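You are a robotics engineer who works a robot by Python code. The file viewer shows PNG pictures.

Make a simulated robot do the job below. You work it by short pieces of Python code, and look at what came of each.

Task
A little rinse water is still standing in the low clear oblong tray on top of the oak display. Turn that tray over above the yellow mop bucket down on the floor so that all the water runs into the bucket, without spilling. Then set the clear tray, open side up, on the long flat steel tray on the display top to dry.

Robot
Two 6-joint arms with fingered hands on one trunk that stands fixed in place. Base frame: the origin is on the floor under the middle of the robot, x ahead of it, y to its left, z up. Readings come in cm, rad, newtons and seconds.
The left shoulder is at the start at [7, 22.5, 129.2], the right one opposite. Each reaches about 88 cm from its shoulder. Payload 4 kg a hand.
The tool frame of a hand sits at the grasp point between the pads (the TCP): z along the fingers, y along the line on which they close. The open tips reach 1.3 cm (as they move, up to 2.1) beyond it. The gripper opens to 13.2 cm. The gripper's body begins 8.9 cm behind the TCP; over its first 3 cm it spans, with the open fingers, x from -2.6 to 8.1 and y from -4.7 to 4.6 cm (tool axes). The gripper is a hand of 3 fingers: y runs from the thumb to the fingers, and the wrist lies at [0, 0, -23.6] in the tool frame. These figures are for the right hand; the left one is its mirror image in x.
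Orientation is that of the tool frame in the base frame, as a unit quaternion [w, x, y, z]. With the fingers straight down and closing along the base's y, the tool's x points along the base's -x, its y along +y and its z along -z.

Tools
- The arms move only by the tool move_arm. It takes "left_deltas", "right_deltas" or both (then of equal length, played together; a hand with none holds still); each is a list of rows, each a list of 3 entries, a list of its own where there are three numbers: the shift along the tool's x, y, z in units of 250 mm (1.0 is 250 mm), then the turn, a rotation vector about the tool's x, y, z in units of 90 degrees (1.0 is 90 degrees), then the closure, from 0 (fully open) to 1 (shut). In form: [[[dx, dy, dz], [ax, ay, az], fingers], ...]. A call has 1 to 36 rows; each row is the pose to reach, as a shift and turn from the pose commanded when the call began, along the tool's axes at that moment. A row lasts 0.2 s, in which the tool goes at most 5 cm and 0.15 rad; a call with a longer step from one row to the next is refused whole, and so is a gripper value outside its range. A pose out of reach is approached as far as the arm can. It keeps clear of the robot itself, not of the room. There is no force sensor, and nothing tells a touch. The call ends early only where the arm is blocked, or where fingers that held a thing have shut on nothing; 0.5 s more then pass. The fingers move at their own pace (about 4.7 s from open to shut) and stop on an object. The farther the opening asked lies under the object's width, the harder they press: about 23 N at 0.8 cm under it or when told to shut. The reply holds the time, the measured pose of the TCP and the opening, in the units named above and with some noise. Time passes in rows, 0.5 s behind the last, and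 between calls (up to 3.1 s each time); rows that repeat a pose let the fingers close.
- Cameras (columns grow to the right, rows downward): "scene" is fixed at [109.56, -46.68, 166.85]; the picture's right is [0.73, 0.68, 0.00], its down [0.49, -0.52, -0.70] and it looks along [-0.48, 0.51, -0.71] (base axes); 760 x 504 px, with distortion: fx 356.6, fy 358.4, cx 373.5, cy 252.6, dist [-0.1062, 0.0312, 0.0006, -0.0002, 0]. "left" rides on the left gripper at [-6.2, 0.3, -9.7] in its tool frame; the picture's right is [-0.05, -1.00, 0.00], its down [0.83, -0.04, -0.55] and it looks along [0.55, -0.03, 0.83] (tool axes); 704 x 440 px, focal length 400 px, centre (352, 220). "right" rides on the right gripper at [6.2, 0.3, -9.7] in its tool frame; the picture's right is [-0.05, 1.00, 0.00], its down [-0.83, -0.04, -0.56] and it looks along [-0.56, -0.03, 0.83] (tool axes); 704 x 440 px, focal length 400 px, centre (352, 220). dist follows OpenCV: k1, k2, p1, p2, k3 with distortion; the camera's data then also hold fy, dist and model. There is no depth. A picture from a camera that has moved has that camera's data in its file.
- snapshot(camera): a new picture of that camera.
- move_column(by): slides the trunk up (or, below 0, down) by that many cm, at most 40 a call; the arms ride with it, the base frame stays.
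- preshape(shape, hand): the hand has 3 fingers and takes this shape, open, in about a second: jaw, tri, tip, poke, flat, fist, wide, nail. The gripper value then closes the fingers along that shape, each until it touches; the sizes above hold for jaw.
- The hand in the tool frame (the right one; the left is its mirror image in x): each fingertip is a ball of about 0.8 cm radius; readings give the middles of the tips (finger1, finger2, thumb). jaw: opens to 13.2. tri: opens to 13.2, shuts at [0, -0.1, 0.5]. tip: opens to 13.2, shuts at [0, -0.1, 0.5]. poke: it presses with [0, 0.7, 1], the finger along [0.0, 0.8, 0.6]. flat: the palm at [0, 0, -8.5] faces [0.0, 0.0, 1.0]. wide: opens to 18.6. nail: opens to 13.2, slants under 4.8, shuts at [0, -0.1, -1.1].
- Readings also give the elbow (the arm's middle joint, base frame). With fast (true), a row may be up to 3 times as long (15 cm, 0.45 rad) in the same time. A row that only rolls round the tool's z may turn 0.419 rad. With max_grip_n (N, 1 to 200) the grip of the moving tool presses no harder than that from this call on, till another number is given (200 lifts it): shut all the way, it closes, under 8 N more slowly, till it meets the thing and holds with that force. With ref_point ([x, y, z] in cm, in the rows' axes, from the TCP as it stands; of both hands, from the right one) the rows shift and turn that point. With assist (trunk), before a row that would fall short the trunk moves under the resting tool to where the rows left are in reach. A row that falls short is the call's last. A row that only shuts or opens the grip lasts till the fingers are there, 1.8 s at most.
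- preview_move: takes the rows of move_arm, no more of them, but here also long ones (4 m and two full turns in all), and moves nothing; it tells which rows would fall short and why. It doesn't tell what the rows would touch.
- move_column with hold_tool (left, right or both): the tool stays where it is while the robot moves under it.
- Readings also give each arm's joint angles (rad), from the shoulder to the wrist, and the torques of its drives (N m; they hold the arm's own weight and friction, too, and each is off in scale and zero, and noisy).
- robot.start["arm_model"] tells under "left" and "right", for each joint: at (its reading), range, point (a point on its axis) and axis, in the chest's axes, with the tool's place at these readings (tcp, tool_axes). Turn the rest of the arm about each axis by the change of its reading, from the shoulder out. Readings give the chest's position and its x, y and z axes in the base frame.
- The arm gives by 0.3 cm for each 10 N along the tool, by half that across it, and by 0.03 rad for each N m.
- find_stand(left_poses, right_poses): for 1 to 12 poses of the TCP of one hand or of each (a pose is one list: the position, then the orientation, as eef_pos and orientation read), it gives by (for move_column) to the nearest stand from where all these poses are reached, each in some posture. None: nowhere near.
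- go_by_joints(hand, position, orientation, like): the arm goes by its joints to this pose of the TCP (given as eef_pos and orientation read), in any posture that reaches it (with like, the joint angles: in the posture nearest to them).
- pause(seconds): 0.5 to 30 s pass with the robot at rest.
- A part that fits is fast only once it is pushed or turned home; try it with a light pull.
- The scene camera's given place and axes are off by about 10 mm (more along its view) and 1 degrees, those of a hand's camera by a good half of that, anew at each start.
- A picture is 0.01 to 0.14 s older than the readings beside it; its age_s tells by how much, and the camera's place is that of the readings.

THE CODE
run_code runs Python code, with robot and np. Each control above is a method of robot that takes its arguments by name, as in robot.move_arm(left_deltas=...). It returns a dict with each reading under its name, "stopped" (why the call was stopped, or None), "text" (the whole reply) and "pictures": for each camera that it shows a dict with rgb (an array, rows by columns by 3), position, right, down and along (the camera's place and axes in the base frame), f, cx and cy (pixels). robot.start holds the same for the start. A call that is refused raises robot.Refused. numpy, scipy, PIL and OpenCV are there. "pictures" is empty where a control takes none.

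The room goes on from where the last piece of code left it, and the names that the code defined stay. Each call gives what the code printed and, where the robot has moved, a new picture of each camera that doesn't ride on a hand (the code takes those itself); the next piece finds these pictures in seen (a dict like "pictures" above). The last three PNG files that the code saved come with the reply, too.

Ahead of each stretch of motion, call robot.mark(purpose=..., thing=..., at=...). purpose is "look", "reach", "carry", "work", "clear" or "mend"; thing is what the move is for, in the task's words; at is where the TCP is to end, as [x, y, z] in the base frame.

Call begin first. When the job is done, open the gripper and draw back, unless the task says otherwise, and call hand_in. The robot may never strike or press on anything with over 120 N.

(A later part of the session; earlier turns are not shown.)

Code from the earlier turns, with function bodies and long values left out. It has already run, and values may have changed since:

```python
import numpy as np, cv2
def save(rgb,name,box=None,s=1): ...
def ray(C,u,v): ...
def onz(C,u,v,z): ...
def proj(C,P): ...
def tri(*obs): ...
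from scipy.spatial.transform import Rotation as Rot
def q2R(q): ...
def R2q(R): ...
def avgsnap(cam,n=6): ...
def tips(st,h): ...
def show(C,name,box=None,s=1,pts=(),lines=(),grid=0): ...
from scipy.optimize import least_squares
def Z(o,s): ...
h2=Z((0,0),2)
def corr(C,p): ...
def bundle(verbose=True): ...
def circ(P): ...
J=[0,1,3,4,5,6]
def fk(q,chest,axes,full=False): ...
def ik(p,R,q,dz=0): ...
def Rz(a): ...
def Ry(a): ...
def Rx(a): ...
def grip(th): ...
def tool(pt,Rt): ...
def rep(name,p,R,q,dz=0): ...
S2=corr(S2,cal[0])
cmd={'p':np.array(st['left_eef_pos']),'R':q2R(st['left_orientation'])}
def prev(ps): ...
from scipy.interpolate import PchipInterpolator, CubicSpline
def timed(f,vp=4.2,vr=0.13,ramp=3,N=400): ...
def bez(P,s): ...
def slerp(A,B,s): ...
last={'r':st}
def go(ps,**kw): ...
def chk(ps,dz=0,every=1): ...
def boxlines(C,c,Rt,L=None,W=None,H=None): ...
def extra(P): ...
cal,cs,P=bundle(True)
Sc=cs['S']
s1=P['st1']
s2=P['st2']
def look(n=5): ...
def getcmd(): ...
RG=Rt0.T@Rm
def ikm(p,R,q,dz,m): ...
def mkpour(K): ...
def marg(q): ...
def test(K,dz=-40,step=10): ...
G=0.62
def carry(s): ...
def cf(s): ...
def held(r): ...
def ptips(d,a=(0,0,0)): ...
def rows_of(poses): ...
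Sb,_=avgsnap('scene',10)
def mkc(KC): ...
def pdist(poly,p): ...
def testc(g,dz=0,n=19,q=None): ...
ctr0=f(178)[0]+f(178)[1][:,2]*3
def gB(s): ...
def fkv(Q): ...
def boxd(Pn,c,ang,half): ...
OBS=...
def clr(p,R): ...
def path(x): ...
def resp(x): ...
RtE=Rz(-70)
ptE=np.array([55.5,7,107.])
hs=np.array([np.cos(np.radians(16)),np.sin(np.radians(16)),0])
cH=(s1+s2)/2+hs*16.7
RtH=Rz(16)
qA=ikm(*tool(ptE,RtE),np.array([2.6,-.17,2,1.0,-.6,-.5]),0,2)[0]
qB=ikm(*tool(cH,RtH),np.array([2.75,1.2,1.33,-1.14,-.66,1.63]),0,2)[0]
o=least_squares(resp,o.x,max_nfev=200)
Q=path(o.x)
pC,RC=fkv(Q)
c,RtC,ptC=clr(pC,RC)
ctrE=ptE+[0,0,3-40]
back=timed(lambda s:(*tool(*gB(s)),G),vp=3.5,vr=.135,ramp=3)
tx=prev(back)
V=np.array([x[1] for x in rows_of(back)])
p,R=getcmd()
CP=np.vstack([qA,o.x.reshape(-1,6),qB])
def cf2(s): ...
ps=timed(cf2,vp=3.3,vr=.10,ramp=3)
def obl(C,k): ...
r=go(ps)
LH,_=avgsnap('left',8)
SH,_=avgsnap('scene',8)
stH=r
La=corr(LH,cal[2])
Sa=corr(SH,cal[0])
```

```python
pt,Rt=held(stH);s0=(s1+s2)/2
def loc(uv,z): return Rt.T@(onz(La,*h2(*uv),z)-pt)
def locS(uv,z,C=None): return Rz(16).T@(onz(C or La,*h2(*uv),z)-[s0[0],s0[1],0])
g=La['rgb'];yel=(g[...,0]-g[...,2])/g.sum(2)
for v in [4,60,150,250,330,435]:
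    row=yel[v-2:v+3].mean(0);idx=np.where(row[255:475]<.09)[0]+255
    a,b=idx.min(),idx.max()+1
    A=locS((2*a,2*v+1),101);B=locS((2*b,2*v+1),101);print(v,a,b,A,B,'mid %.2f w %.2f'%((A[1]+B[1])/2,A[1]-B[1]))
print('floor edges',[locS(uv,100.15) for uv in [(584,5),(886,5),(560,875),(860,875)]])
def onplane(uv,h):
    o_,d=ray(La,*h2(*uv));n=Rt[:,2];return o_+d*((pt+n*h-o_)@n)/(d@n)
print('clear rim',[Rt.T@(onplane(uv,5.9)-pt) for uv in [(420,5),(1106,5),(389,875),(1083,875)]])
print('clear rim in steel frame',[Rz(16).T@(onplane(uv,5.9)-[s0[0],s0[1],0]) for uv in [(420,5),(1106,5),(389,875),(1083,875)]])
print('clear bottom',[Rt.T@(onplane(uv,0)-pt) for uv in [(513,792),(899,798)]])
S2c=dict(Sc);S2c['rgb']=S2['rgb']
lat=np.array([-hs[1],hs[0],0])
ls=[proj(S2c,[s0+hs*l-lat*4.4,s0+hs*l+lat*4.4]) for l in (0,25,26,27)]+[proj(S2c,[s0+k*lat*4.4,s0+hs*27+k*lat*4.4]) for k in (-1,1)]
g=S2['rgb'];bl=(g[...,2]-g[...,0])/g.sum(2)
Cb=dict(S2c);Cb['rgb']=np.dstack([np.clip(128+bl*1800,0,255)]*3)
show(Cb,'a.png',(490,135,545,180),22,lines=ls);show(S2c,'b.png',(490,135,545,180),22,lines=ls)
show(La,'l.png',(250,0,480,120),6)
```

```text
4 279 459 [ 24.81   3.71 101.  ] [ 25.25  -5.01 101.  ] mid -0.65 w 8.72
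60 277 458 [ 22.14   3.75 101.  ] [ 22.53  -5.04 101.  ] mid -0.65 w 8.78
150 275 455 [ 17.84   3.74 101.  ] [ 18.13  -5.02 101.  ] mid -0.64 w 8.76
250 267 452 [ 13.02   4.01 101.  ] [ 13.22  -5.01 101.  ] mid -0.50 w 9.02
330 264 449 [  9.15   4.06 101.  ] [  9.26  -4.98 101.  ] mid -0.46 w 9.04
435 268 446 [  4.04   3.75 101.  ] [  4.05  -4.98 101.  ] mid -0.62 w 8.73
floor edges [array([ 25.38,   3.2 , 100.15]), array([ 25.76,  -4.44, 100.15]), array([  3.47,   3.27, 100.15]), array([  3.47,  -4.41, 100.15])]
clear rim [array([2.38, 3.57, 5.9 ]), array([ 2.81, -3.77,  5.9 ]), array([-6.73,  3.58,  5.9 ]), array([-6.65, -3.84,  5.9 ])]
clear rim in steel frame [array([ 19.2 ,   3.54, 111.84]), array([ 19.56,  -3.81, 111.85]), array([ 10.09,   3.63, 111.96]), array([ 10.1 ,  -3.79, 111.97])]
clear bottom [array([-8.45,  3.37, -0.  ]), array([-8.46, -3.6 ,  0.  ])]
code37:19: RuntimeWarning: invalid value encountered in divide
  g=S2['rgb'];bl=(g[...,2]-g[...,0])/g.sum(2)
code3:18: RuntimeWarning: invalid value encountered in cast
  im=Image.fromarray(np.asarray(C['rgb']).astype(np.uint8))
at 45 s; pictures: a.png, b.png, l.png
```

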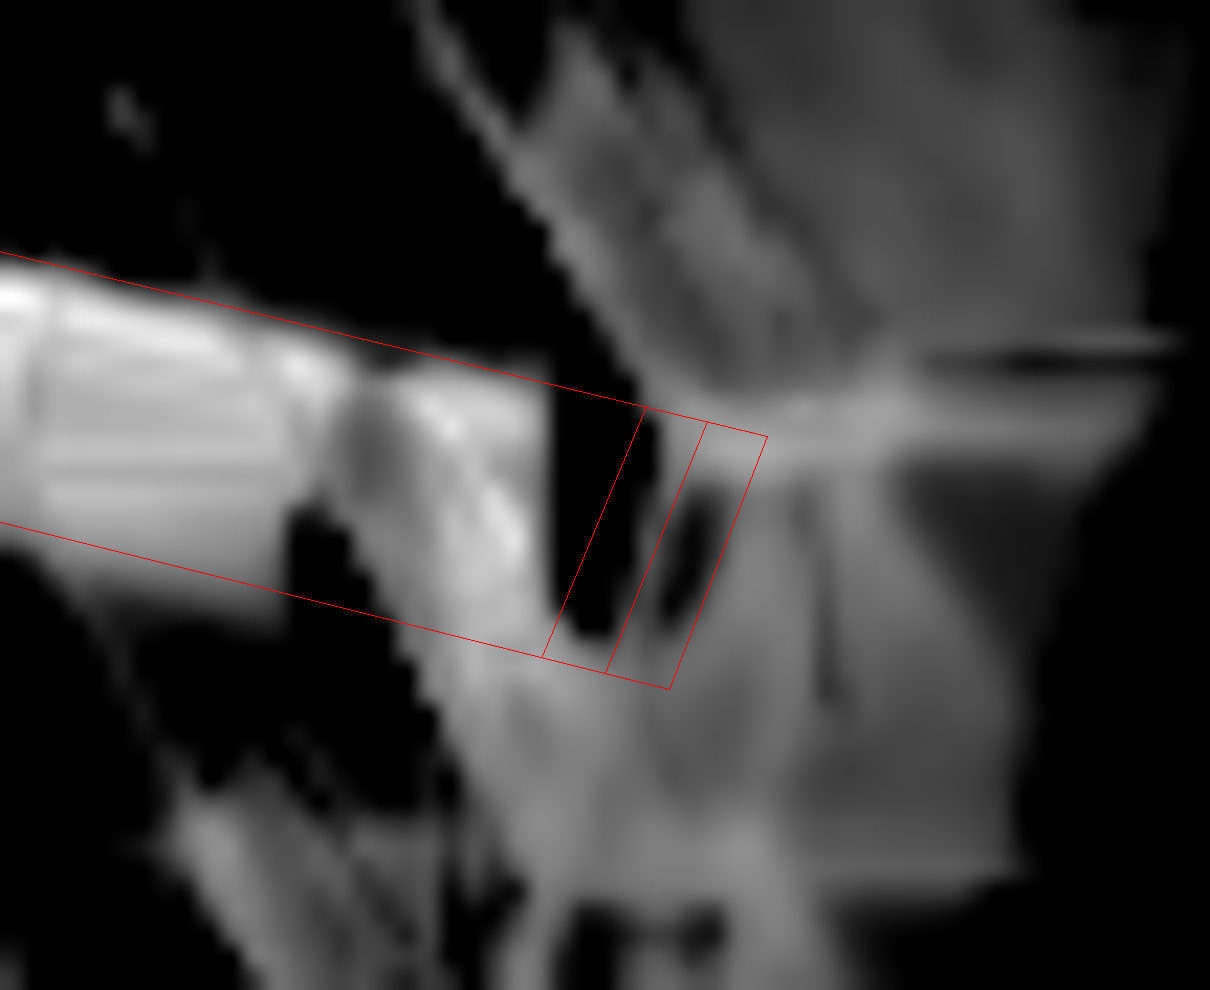

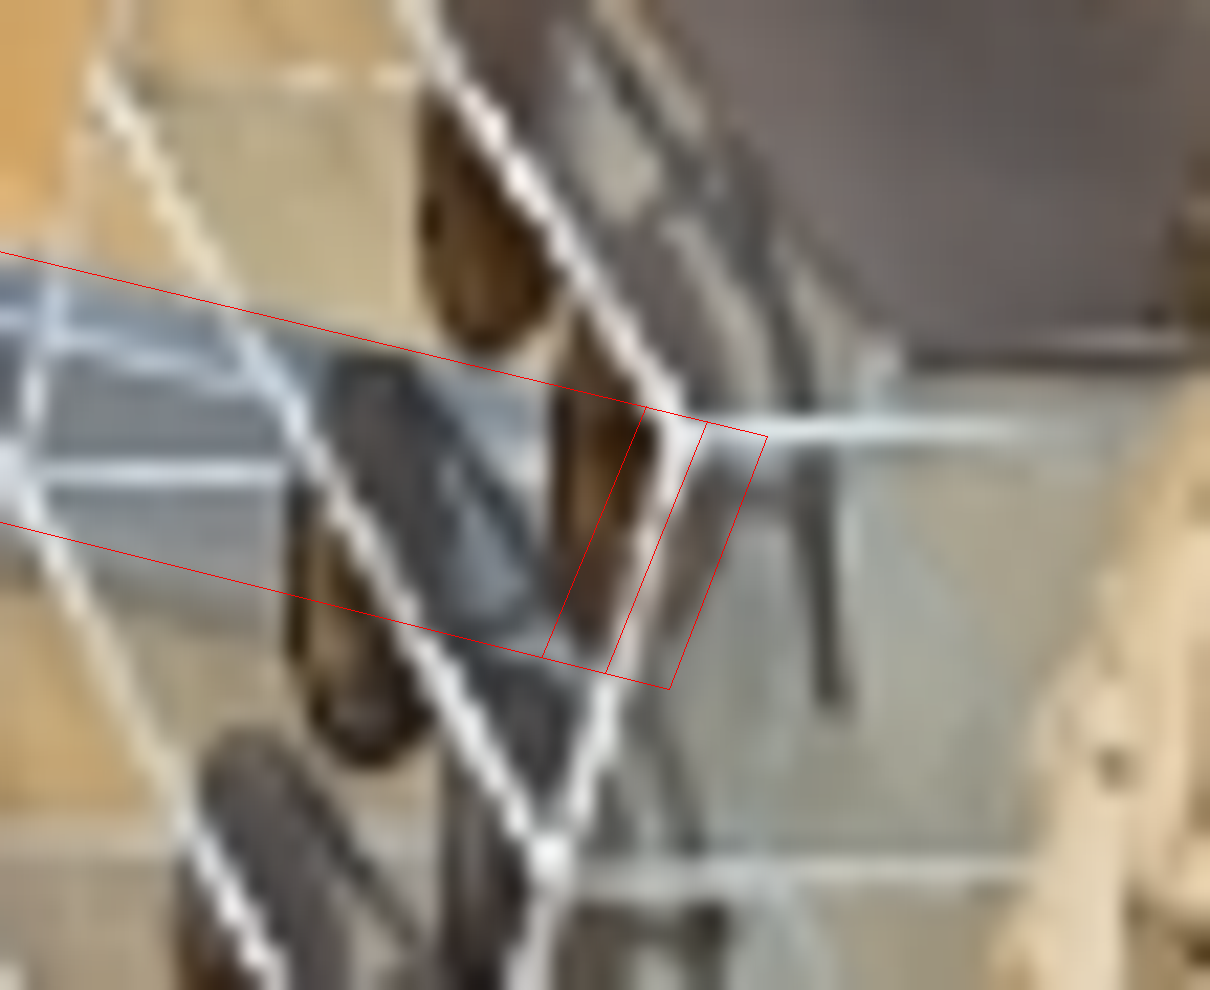

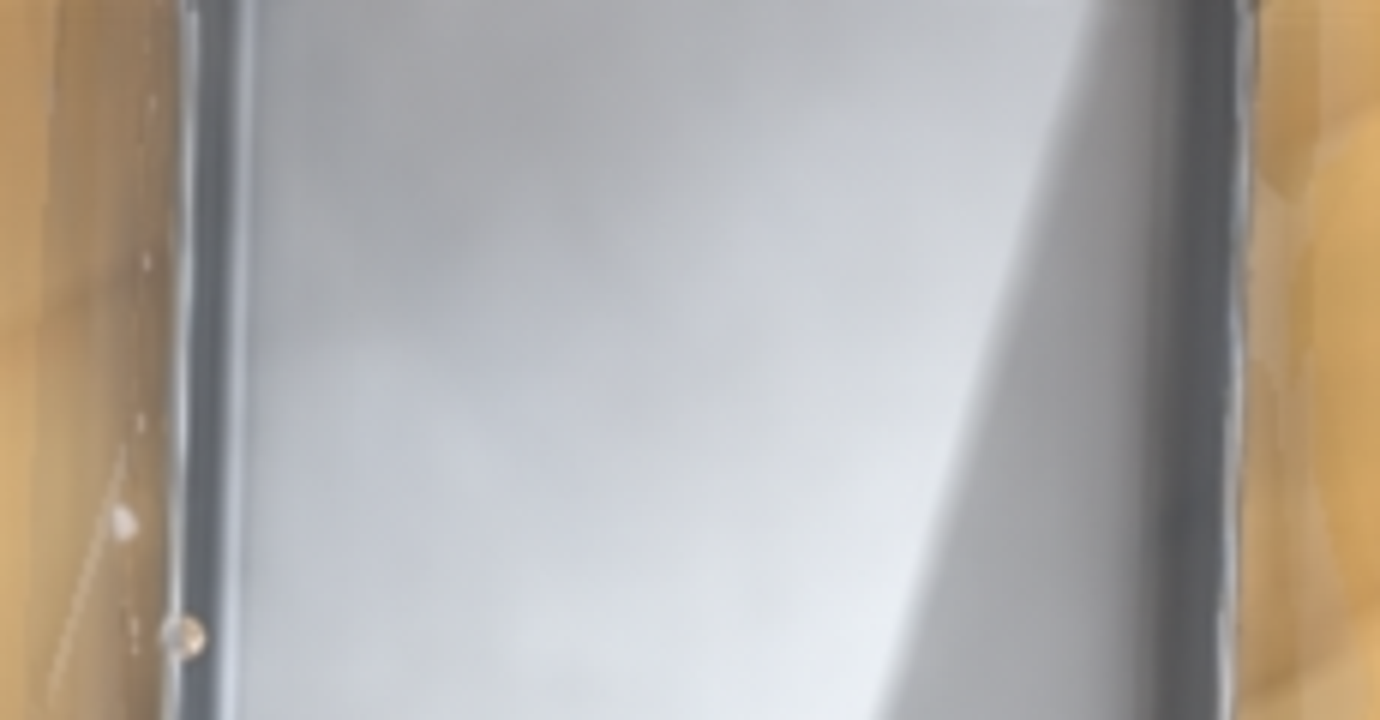

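```python
pH,RH=cmd['p'].copy(),cmd['R'].copy()
RF=Rz(16.3)@Ry(-0.6)@RG
for dl in [0,-0.5,-1,-1.5]:
    for dz_ in [-4.3,-5.9]:
        print(dl,dz_,ikm(pH+hs*dl-lat*.51+[0,0,dz_],RF,np.array(stH['left_joint angles'])[J],0,2))
pF=pH+hs*-0.9-lat*.51+[0,0,-4.3]
ps=timed(lambda s:(bez([pH,pF+[0,0,1.8],pF],s),slerp(RH,RF,s),G),vp=1.2,ramp=2)
tx=prev(ps);print(tx)
qq,e=ikm(pF,RF,np.array(stH['left_joint angles'])[J],0,2)
if tx.startswith('every row') and e<.01 and qq[1]<1.4:
    r=go(ps)
    LH2,_=avgsnap('left',8);SH2,_=avgsnap('scene',8);stH2=r
    La=corr(LH2,cal[2]);Sa=corr(SH2,cal[0])
    show(La,'l.png',None,2)
    show(Sa,'a.png',(430,100,540,190),10)
    print(held(r)[0],Rot.from_matrix(held(r)[1]).as_euler('ZYX',degrees=True))
```

```text
0 -4.3 (array([ 2.68,  1.26,  1.37, -1.23, -0.55,  1.69]), np.float64(1.7823455160223992e-06))
0 -5.9 (array([ 2.61,  1.24,  1.36, -1.18, -0.5 ,  1.67]), np.float64(2.5862888016747935e-06))
-0.5 -4.3 (array([ 2.73,  1.3 ,  1.4 , -1.31, -0.59,  1.72]), np.float64(4.297806582956154e-06))
-0.5 -5.9 (array([ 2.66,  1.28,  1.39, -1.27, -0.53,  1.71]), np.float64(2.810462462086509e-06))
-1 -4.3 (array([ 2.8 ,  1.36,  1.42, -1.41, -0.64,  1.75]), np.float64(8.909141904618378e-06))
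-1 -5.9 (array([ 2.72,  1.33,  1.41, -1.36, -0.57,  1.75]), np.float64(5.936346228599542e-06))
-1.5 -4.3 (array([ 2.89,  1.44,  1.44, -1.52, -0.72,  1.78]), np.float64(2.0895003518789442e-05))
-1.5 -5.9 (array([ 2.8 ,  1.4 ,  1.43, -1.46, -0.63,  1.78]), np.float64(1.2109140070189287e-05))
every row is in reach
stopped: None
clock: 46.6
left_eef_pos: [57.46, 65.17, 105.44]
left_orientation: [0.29, -0.132, 0.947, 0.034]
left_finger_gap: 6.37
left_shape: jaw
left_fingertips: [[-1.15, 3.95, 0.52], [1.24, 3.92, 0.42], [0.01, -4.16, 0.36]]
left_joint angles: [2.735, 1.302, 0.0, 1.391, -1.297, -0.609, 1.705]
left_joint torques: [8.32, -13.52, 0.86, -3.6, -0.14, 0.92, -0.04]
left_elbow: [13.1, 53.47, 136.17]
right_eef_pos: [63.03, -5.01, 133.03]
left joints allow a turn about the tool's z of: [4.538, -1.396]
trunk travel left (down, up): [-82.5, 1.5]
chest position: [2.5, -0.01, 129.09]
chest axes: [[0.9998, -0.0001, -0.0194], [0.0, 1.0, 0.0], [0.0194, 0.0, 0.9998]]
err [ 0.14  0.01 -0.01] [-0.36  0.77 -0.2 ]
[ 59.27  65.56 101.68] [16.1   0.24 -0.13]
at 47 s; pictures: scene, l.png, a.png
```

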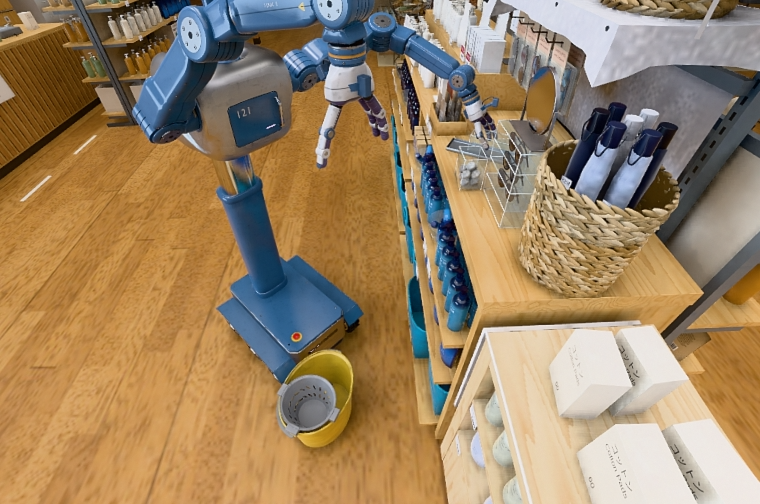

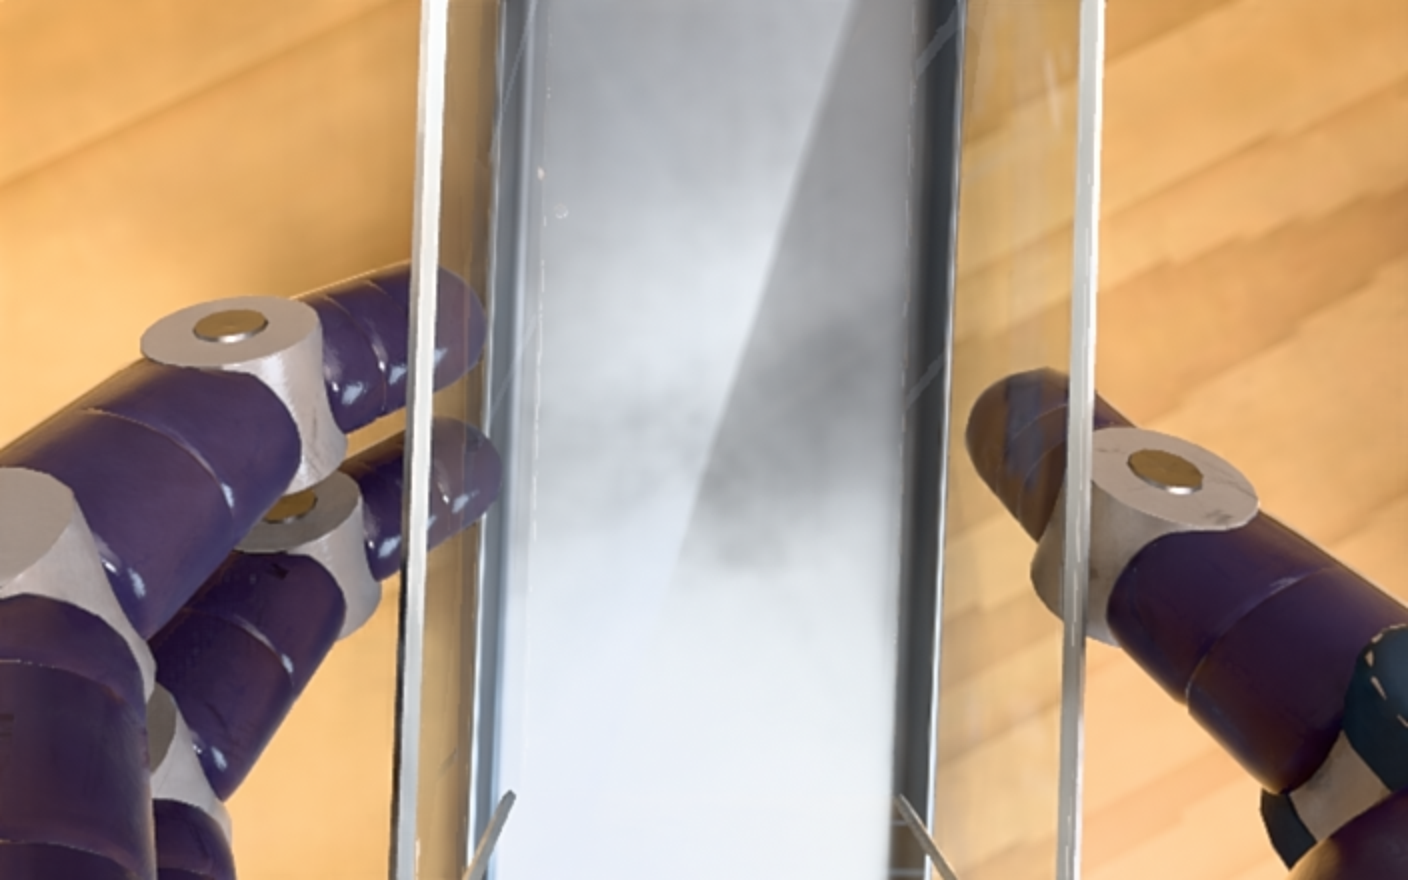

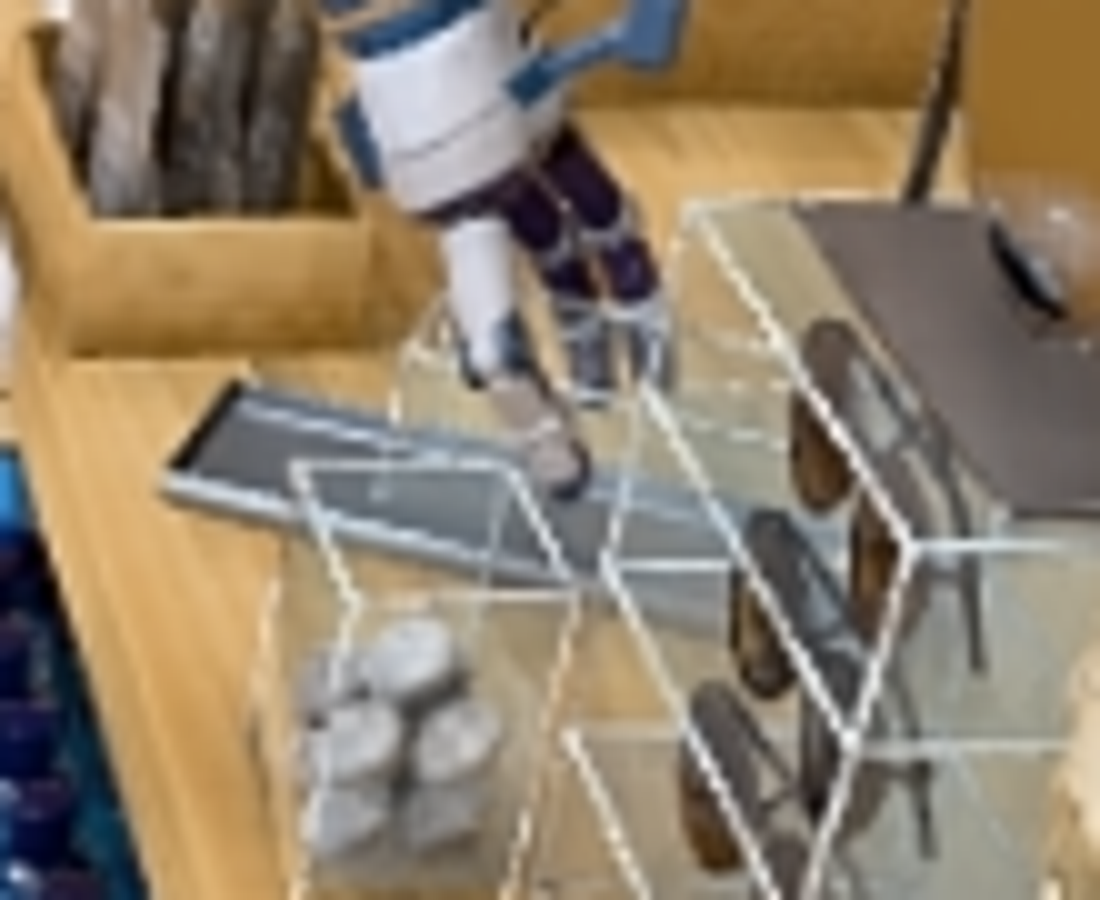

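```python
A=corr(LH,cal[2]);B=corr(LH2,cal[2]);print(A['position'],B['position'])
def hp(C):
    g=C['rgb'][...,2].astype(np.float32)/ (C['rgb'][...,0].astype(np.float32)+1)*50+np.log(C['rgb'].mean(2).astype(np.float32)+1)*50
    return cv2.GaussianBlur(g,(0,0),1.2)
gA,gB_=hp(A),hp(B)
for box in [(10,5,170,105),(565,5,695,185)]:
    U,V=np.meshgrid(np.arange(box[0],box[2]),np.arange(box[1],box[3]))
    D=((U+.5-352)/B['f'])[...,None]*B['right']+((V+.5-220)/B['f'])[...,None]*B['down']+B['along']
    out=[]
    for z in np.arange(98.5,102,.1):
        Pw=B['position']+D*((z-B['position'][2])/D[...,2])[...,None]
        uv=(proj(A,Pw.reshape(-1,3))-.5).reshape(*U.shape,2).astype(np.float32)
        a=cv2.remap(gA,uv[...,0],uv[...,1],cv2.INTER_LINEAR);b=gB_[V,U]
        a=a-cv2.GaussianBlur(a,(0,0),7);b=b-cv2.GaussianBlur(b,(0,0),7)
        out.append((np.corrcoef(a.ravel(),b.ravel())[0,1],z))
    print(box,max(out))
for z in [101,101.3,101.6,101.9]:
    print(z,[round(locS((a,v),z,C)[1]-locS((b,v),z,C)[1],2) for C,a,b,v in [(A,559,919,8),(A,536,892,870),(B,499,967,8),(B,468,932,860)]])
```

```text
[ 57.83  66.59 120.39] [ 57.17  66.05 115.91]
(10, 5, 170, 105) (np.float64(0.21988738404341007), np.float64(100.59999999999988))
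(565, 5, 695, 185) (np.float64(0.15155898403259996), np.float64(100.99999999999986))
101 [np.float64(8.72), np.float64(8.73), np.float64(8.75), np.float64(8.7)]
101.3 [np.float64(8.59), np.float64(8.6), np.float64(8.57), np.float64(8.53)]
101.6 [np.float64(8.45), np.float64(8.46), np.float64(8.39), np.float64(8.35)]
101.9 [np.float64(8.32), np.float64(8.33), np.float64(8.22), np.float64(8.18)]
at 47 s; pictures: none, as the robot has not moved
```

```python
p0=cmd['p'].copy();pD=p0+lat*0.05+[0,0,-1.65]
ps=[(p0+(pD-p0)*s,RF,G) for s in (.3,.62,.86,1)]
robot.mark(purpose='carry',thing='clear tray onto the long flat steel tray',at=[float(x) for x in pD])
r=go(ps);stD=r
La,Sa=look(6)
show(La,'l.png',None,2)
show(Sa,'a.png',(430,100,540,190),10)
print(held(r)[0],Rot.from_matrix(held(r)[1]).as_euler('ZYX',degrees=True))
```

```text
stopped: None
clock: 47.9
left_eef_pos: [57.43, 65.24, 103.99]
left_orientation: [0.291, -0.133, 0.947, 0.033]
left_finger_gap: 6.37
left_shape: jaw
left_fingertips: [[-1.15, 3.95, 0.52], [1.24, 3.92, 0.42], [0.01, -4.16, 0.36]]
left_joint angles: [2.672, 1.283, 0.0, 1.384, -1.251, -0.552, 1.693]
left_joint torques: [7.24, -11.94, 0.86, -2.53, -0.02, 0.26, 0.13]
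left_elbow: [13.81, 53.42, 136.18]
right_eef_pos: [62.96, -5.05, 133.06]
left joints allow a turn about the tool's z of: [4.538, -1.396]
trunk travel left (down, up): [-82.5, 1.5]
chest position: [2.43, -0.05, 129.1]
chest axes: [[0.9998, 0.0, -0.0189], [0.0001, 1.0, 0.0003], [0.0189, -0.0003, 0.9998]]
err [0.12 0.03 0.19] [-0.49  0.64 -0.13]
[ 59.24  65.62 100.24] [16.17  0.15 -0.29]
at 48 s; pictures: scene, l.png, a.png
```

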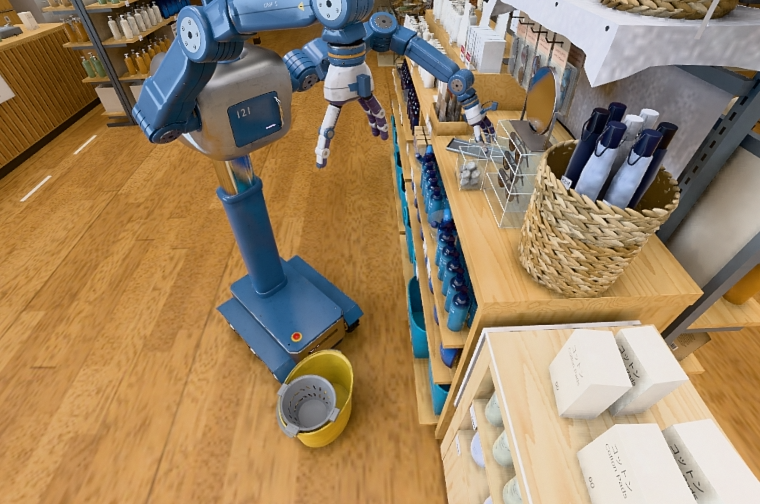

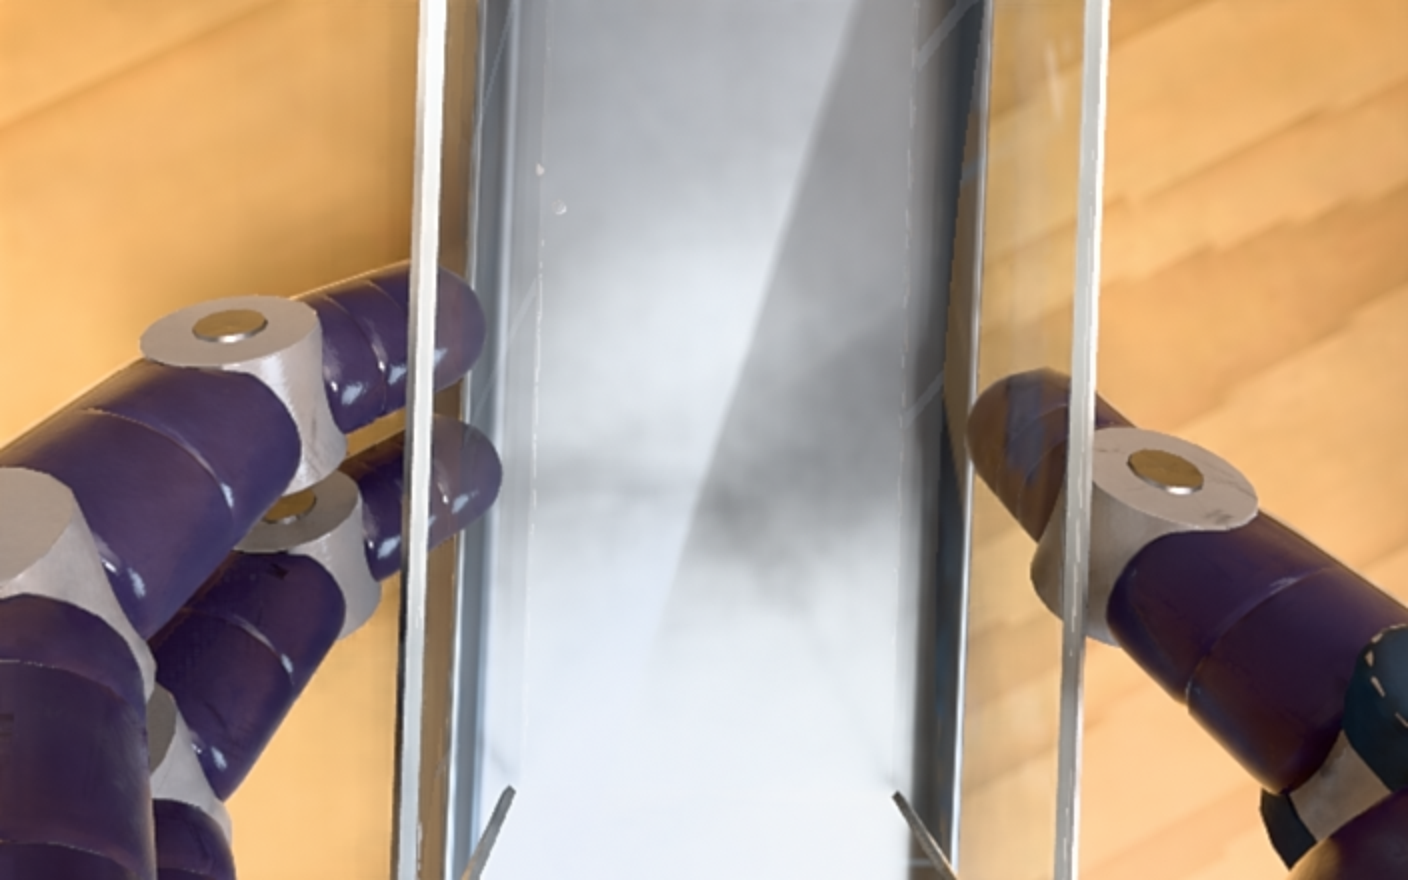

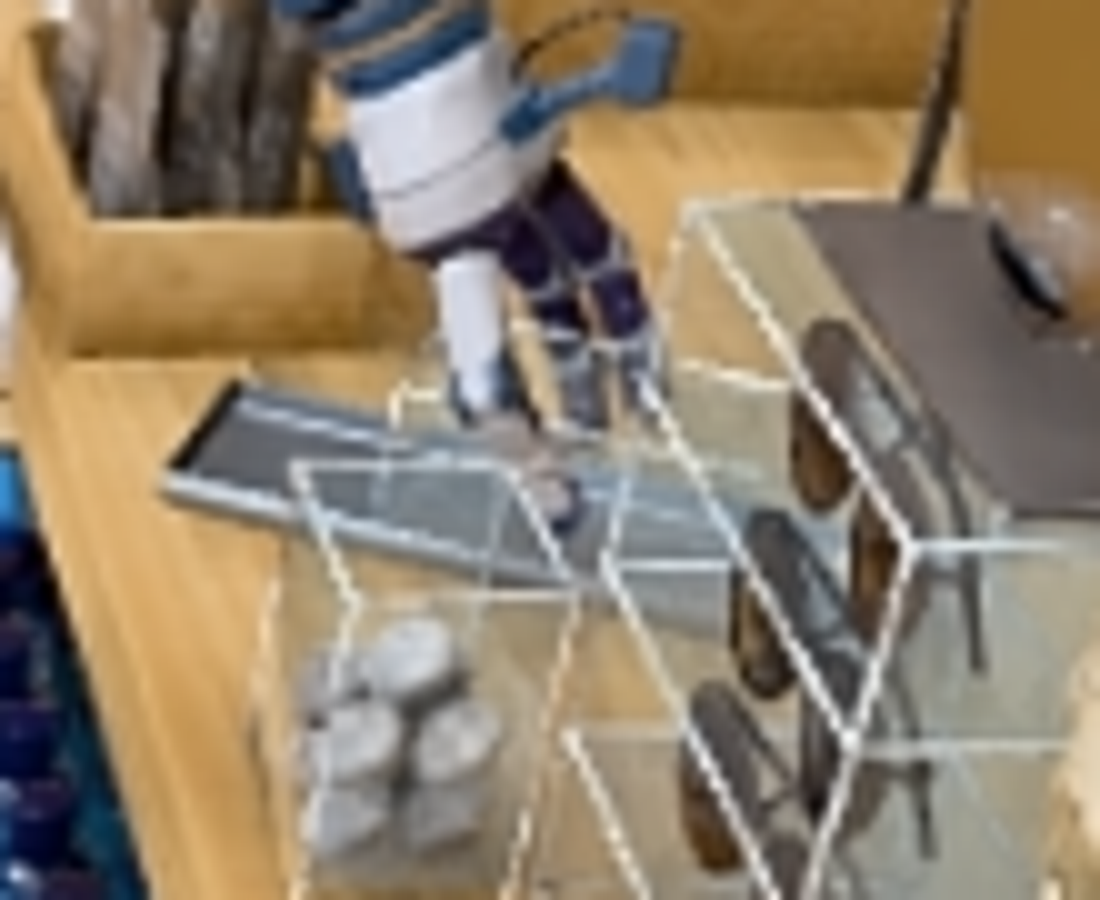

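```python
p0,R0_=cmd['p'].copy(),cmd['R'].copy()
pEnd=np.array([60,55,120.]);REnd=Rz(0)@grip(62)
def rf(s):
    u=np.clip((s-.25)/.75,0,1);u=u*u*(3-2*u)
    return bez([p0,p0+hs*1+[0,0,8],p0+hs*2.5+[0,0,14],pEnd],s),slerp(R0_,REnd,u),0.22*max(0,1-s*2.5)
ps=[(p0,R0_,.22)]+timed(rf,vp=3,vr=.1,ramp=3)
chk(ps);print(prev(ps))
```

```text
0 tcp [ 57.3  65.2 103.8] q [ 2.71  1.32  1.4  -1.34 -0.56  1.74] err 0.00 marg 0.26 elb [ 16.  54. 135.] wr [ 44.  62. 123.]
1 tcp [ 57.4  65.2 104.3] q [ 2.72  1.32  1.4  -1.34 -0.57  1.74] err 0.00 marg 0.25 elb [ 16.  54. 135.] wr [ 44.  62. 124.]
2 tcp [ 57.5  65.3 105.6] q [ 2.76  1.32  1.4  -1.34 -0.61  1.73] err 0.00 marg 0.21 elb [ 15.  54. 135.] wr [ 45.  62. 125.]
3 tcp [ 57.9  65.3 107.9] q [ 2.81  1.31  1.4  -1.33 -0.66  1.72] err 0.00 marg 0.16 elb [ 15.  54. 136.] wr [ 45.  62. 127.]
4 tcp [ 58.3  65.2 110.6] q [ 2.84  1.27  1.38 -1.28 -0.71  1.69] err 0.00 marg 0.13 elb [ 15.  53. 137.] wr [ 45.  62. 130.]
5 tcp [ 58.8  64.6 113.3] q [ 2.83  1.2   1.35 -1.14 -0.75  1.59] err 0.00 marg 0.13 elb [ 16.  52. 139.] wr [ 46.  62. 133.]
6 tcp [ 59.2  63.4 115.7] q [ 2.81  1.11  1.31 -0.97 -0.8   1.44] err 0.00 marg 0.16 elb [ 17.  51. 141.] wr [ 47.  62. 136.]
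7 tcp [ 59.6  61.4 117.6] q [ 2.8   1.05  1.29 -0.86 -0.85  1.35] err 0.00 marg 0.17 elb [ 18.  50. 143.] wr [ 48.  60. 138.]
8 tcp [ 59.8  59.  118.8] q [ 2.81  1.    1.32 -0.82 -0.87  1.33] err 0.00 marg 0.16 elb [ 18.  50. 144.] wr [ 48.  59. 140.]
9 tcp [ 59.9  56.8 119.6] q [ 2.83  0.97  1.37 -0.82 -0.88  1.36] err 0.00 marg 0.14 elb [ 18.  49. 145.] wr [ 49.  57. 140.]
10 tcp [ 60.   55.4 119.9] q [ 2.85  0.95  1.41 -0.83 -0.87  1.4 ] err 0.00 marg 0.12 elb [ 18.  49. 146.] wr [ 49.  55. 141.]
11 tcp [ 60.  55. 120.] q [ 2.85  0.95  1.42 -0.84 -0.87  1.41] err 0.00 marg 0.12 elb [ 18.  49. 146.] wr [ 49.  55. 141.]
every row is in reach
at 48 s; pictures: scene
```

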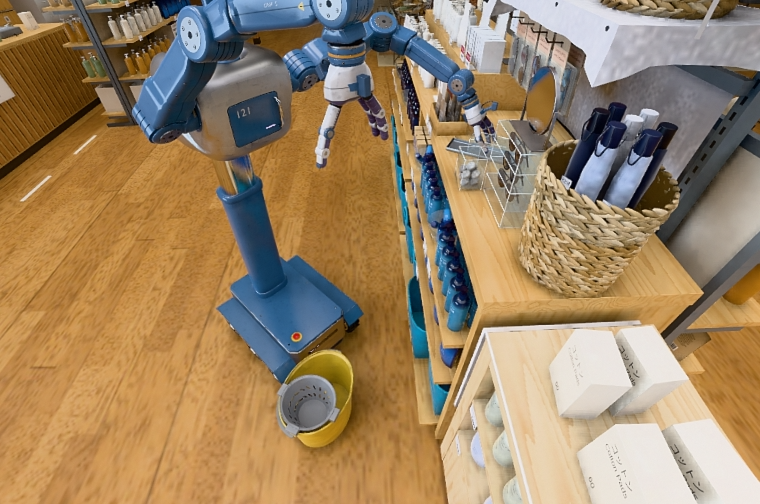

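```python
robot.mark(purpose='clear',thing='clear tray on the steel tray',at=[float(x) for x in pEnd])
r=go(ps)
La,Sa=look(8)
show(La,'l.png',None,2)
show(Sa,'a.png',(420,90,600,300),5)
d=np.abs(Sa['rgb']/Sa['rgb'][330:500,100:420].mean()-S2['rgb']/S2['rgb'][330:500,100:420].mean()).mean(2)*130
save(np.clip(np.dstack([d]*3)*5,0,255),'d.png',None,2)
```

```text
stopped: None
clock: 52.4
left_eef_pos: [59.89, 55.03, 119.97]
left_orientation: [0.238, 0.002, 0.971, -0.002]
left_finger_gap: 13.2
left_shape: jaw
left_fingertips: [[-1.18, 7.37, 0.46], [1.23, 7.43, 0.48], [-0.03, -7.55, 0.38]]
left_joint angles: [2.845, 0.944, 0.0, 1.412, -0.824, -0.874, 1.395]
left_joint torques: [8.61, -12.11, 0.85, -5.05, 0.01, 0.7, -0.07]
left_elbow: [15.24, 48.36, 146.51]
right_eef_pos: [62.99, -5.0, 133.04]
left joints allow a turn about the tool's z of: [4.189, -1.571]
trunk travel left (down, up): [-82.5, 1.5]
chest position: [2.46, 0.0, 129.09]
chest axes: [[0.9998, 0.0, -0.0191], [0.0, 1.0, -0.0001], [0.0191, 0.0001, 0.9998]]
err [-0.11  0.03 -0.03] [-0.17  0.46 -0.28]
at 52 s; pictures: scene, l.png, a.png, d.png
```

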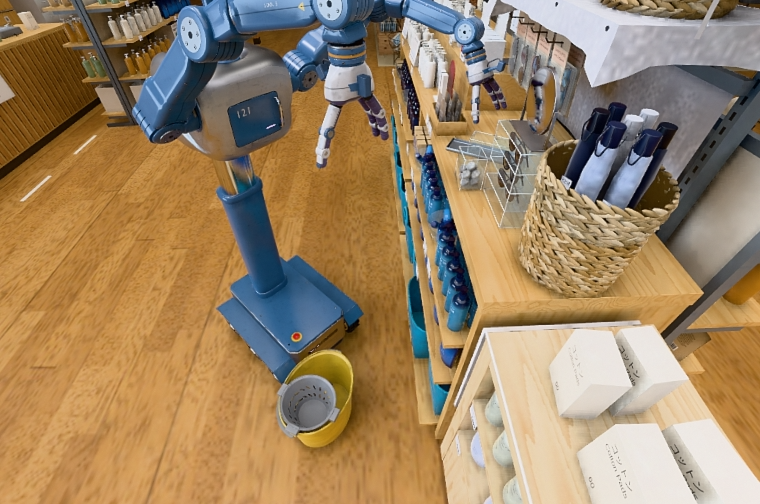

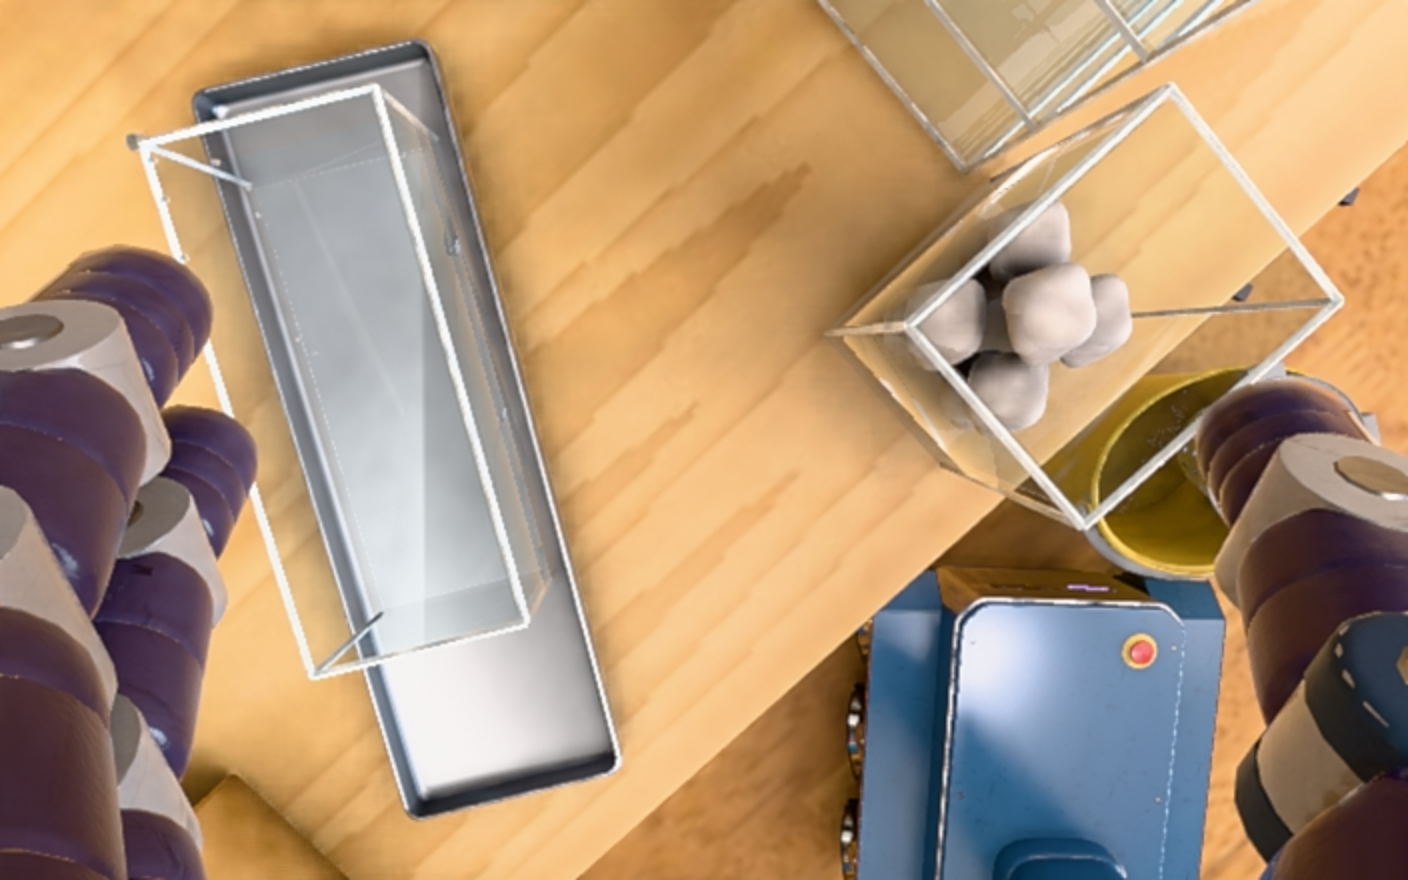

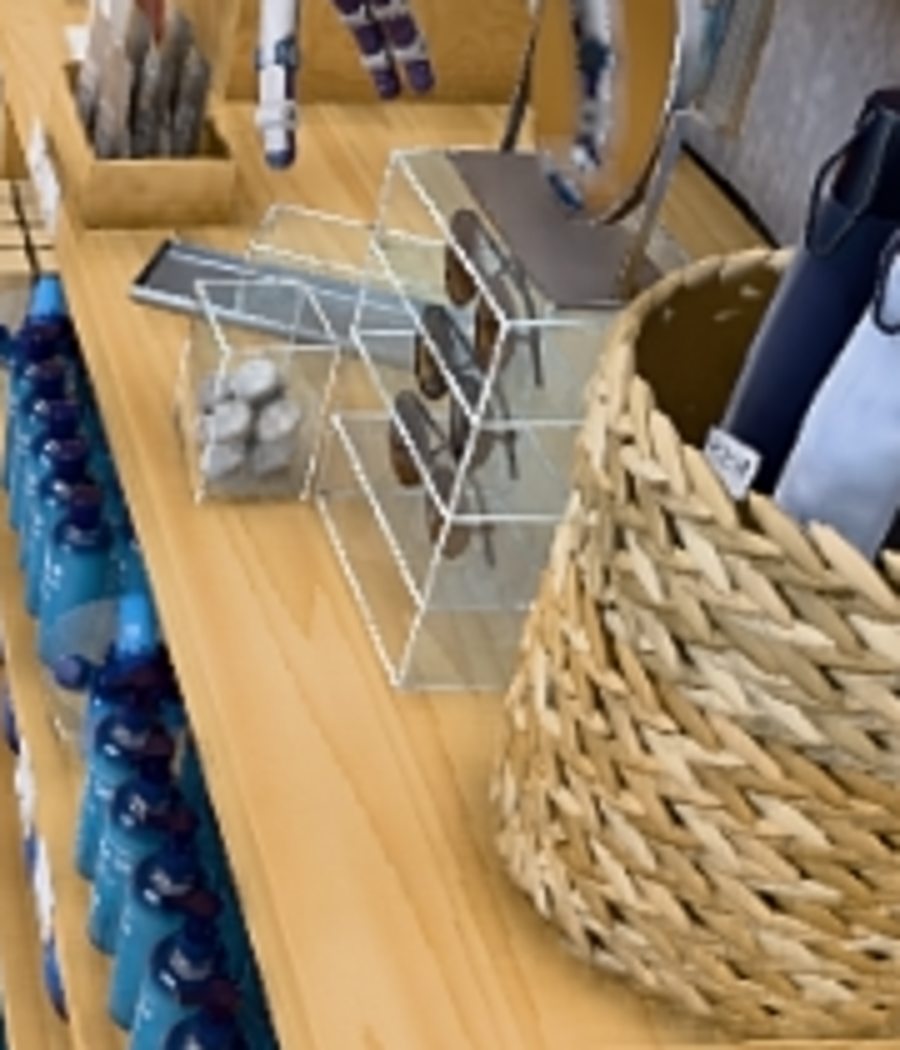

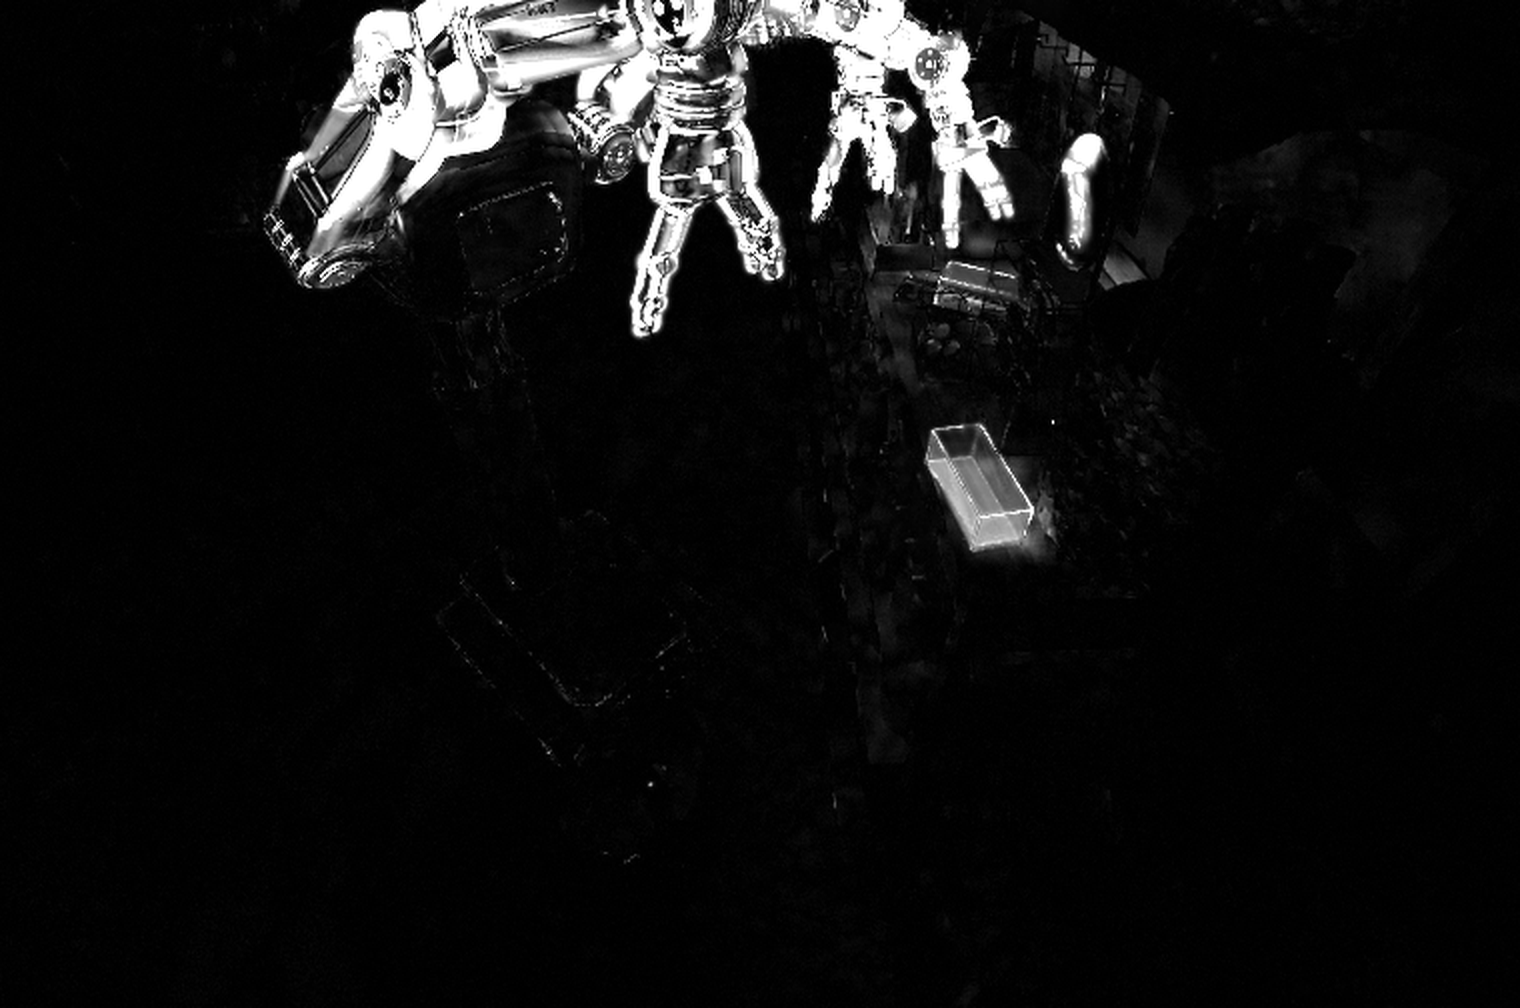

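```python
show(La,'l.png',(520,170,660,310),7)
a=np.hstack([S2['rgb'][340:455,270:365],Sb['rgb'][340:455,270:365],Sa['rgb'][340:455,270:365]]);save(a,'a.png',None,5)
print('rim heights',[tri((La,*h2(*u)),(Sa,420+v[0]/5,90+v[1]/5))[0] for u,v in [((316,677),(274,207)),((526,622),(251,247))]])
print('rim',np.array([onz(La,*h2(*u),106.1) for u in [(316,677),(526,622),(377,88),(143,148)]]))
print('bottom',np.array([onz(La,*h2(*u),100.2) for u in [(383,614),(552,572),(437,138),(252,187)]]))
```

```text
rim heights [array([ 50.38,  66.64, 106.09]), array([ 52.41,  60.17, 106.09])]
rim [[ 50.28  66.61 106.1 ]
 [ 52.26  60.13 106.1 ]
 [ 68.03  64.67 106.1 ]
 [ 66.02  71.32 106.1 ]]
bottom [[ 50.29  66.68 100.2 ]
 [ 52.17  60.23 100.2 ]
 [ 68.12  64.7  100.2 ]
 [ 66.08  71.3  100.2 ]]
at 52 s; pictures: l.png, a.png
```

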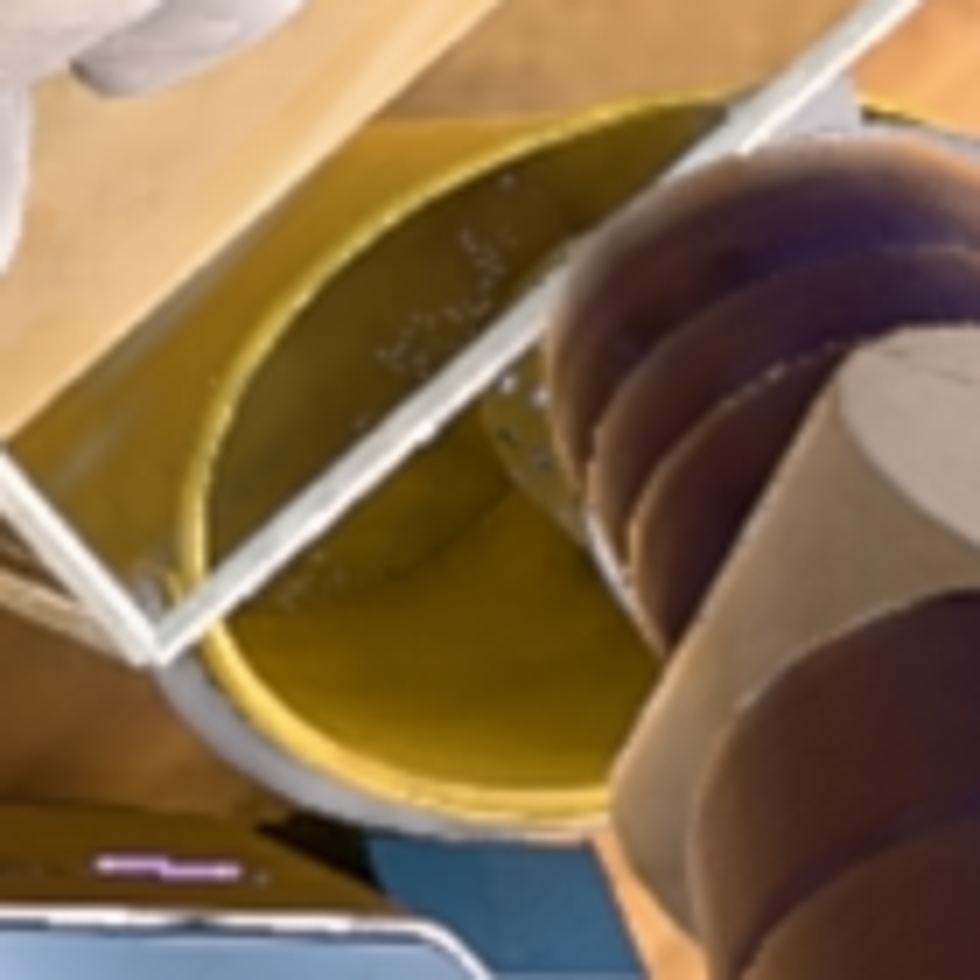

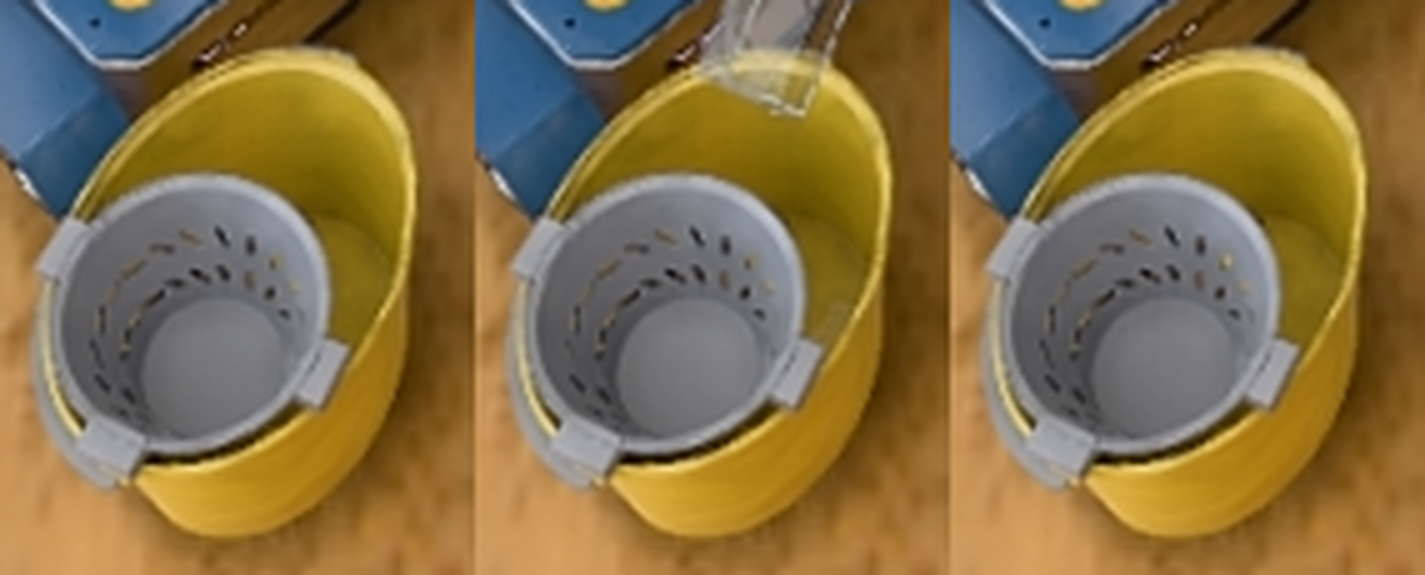

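Request:
hand_in()

```text
Handed in.
```

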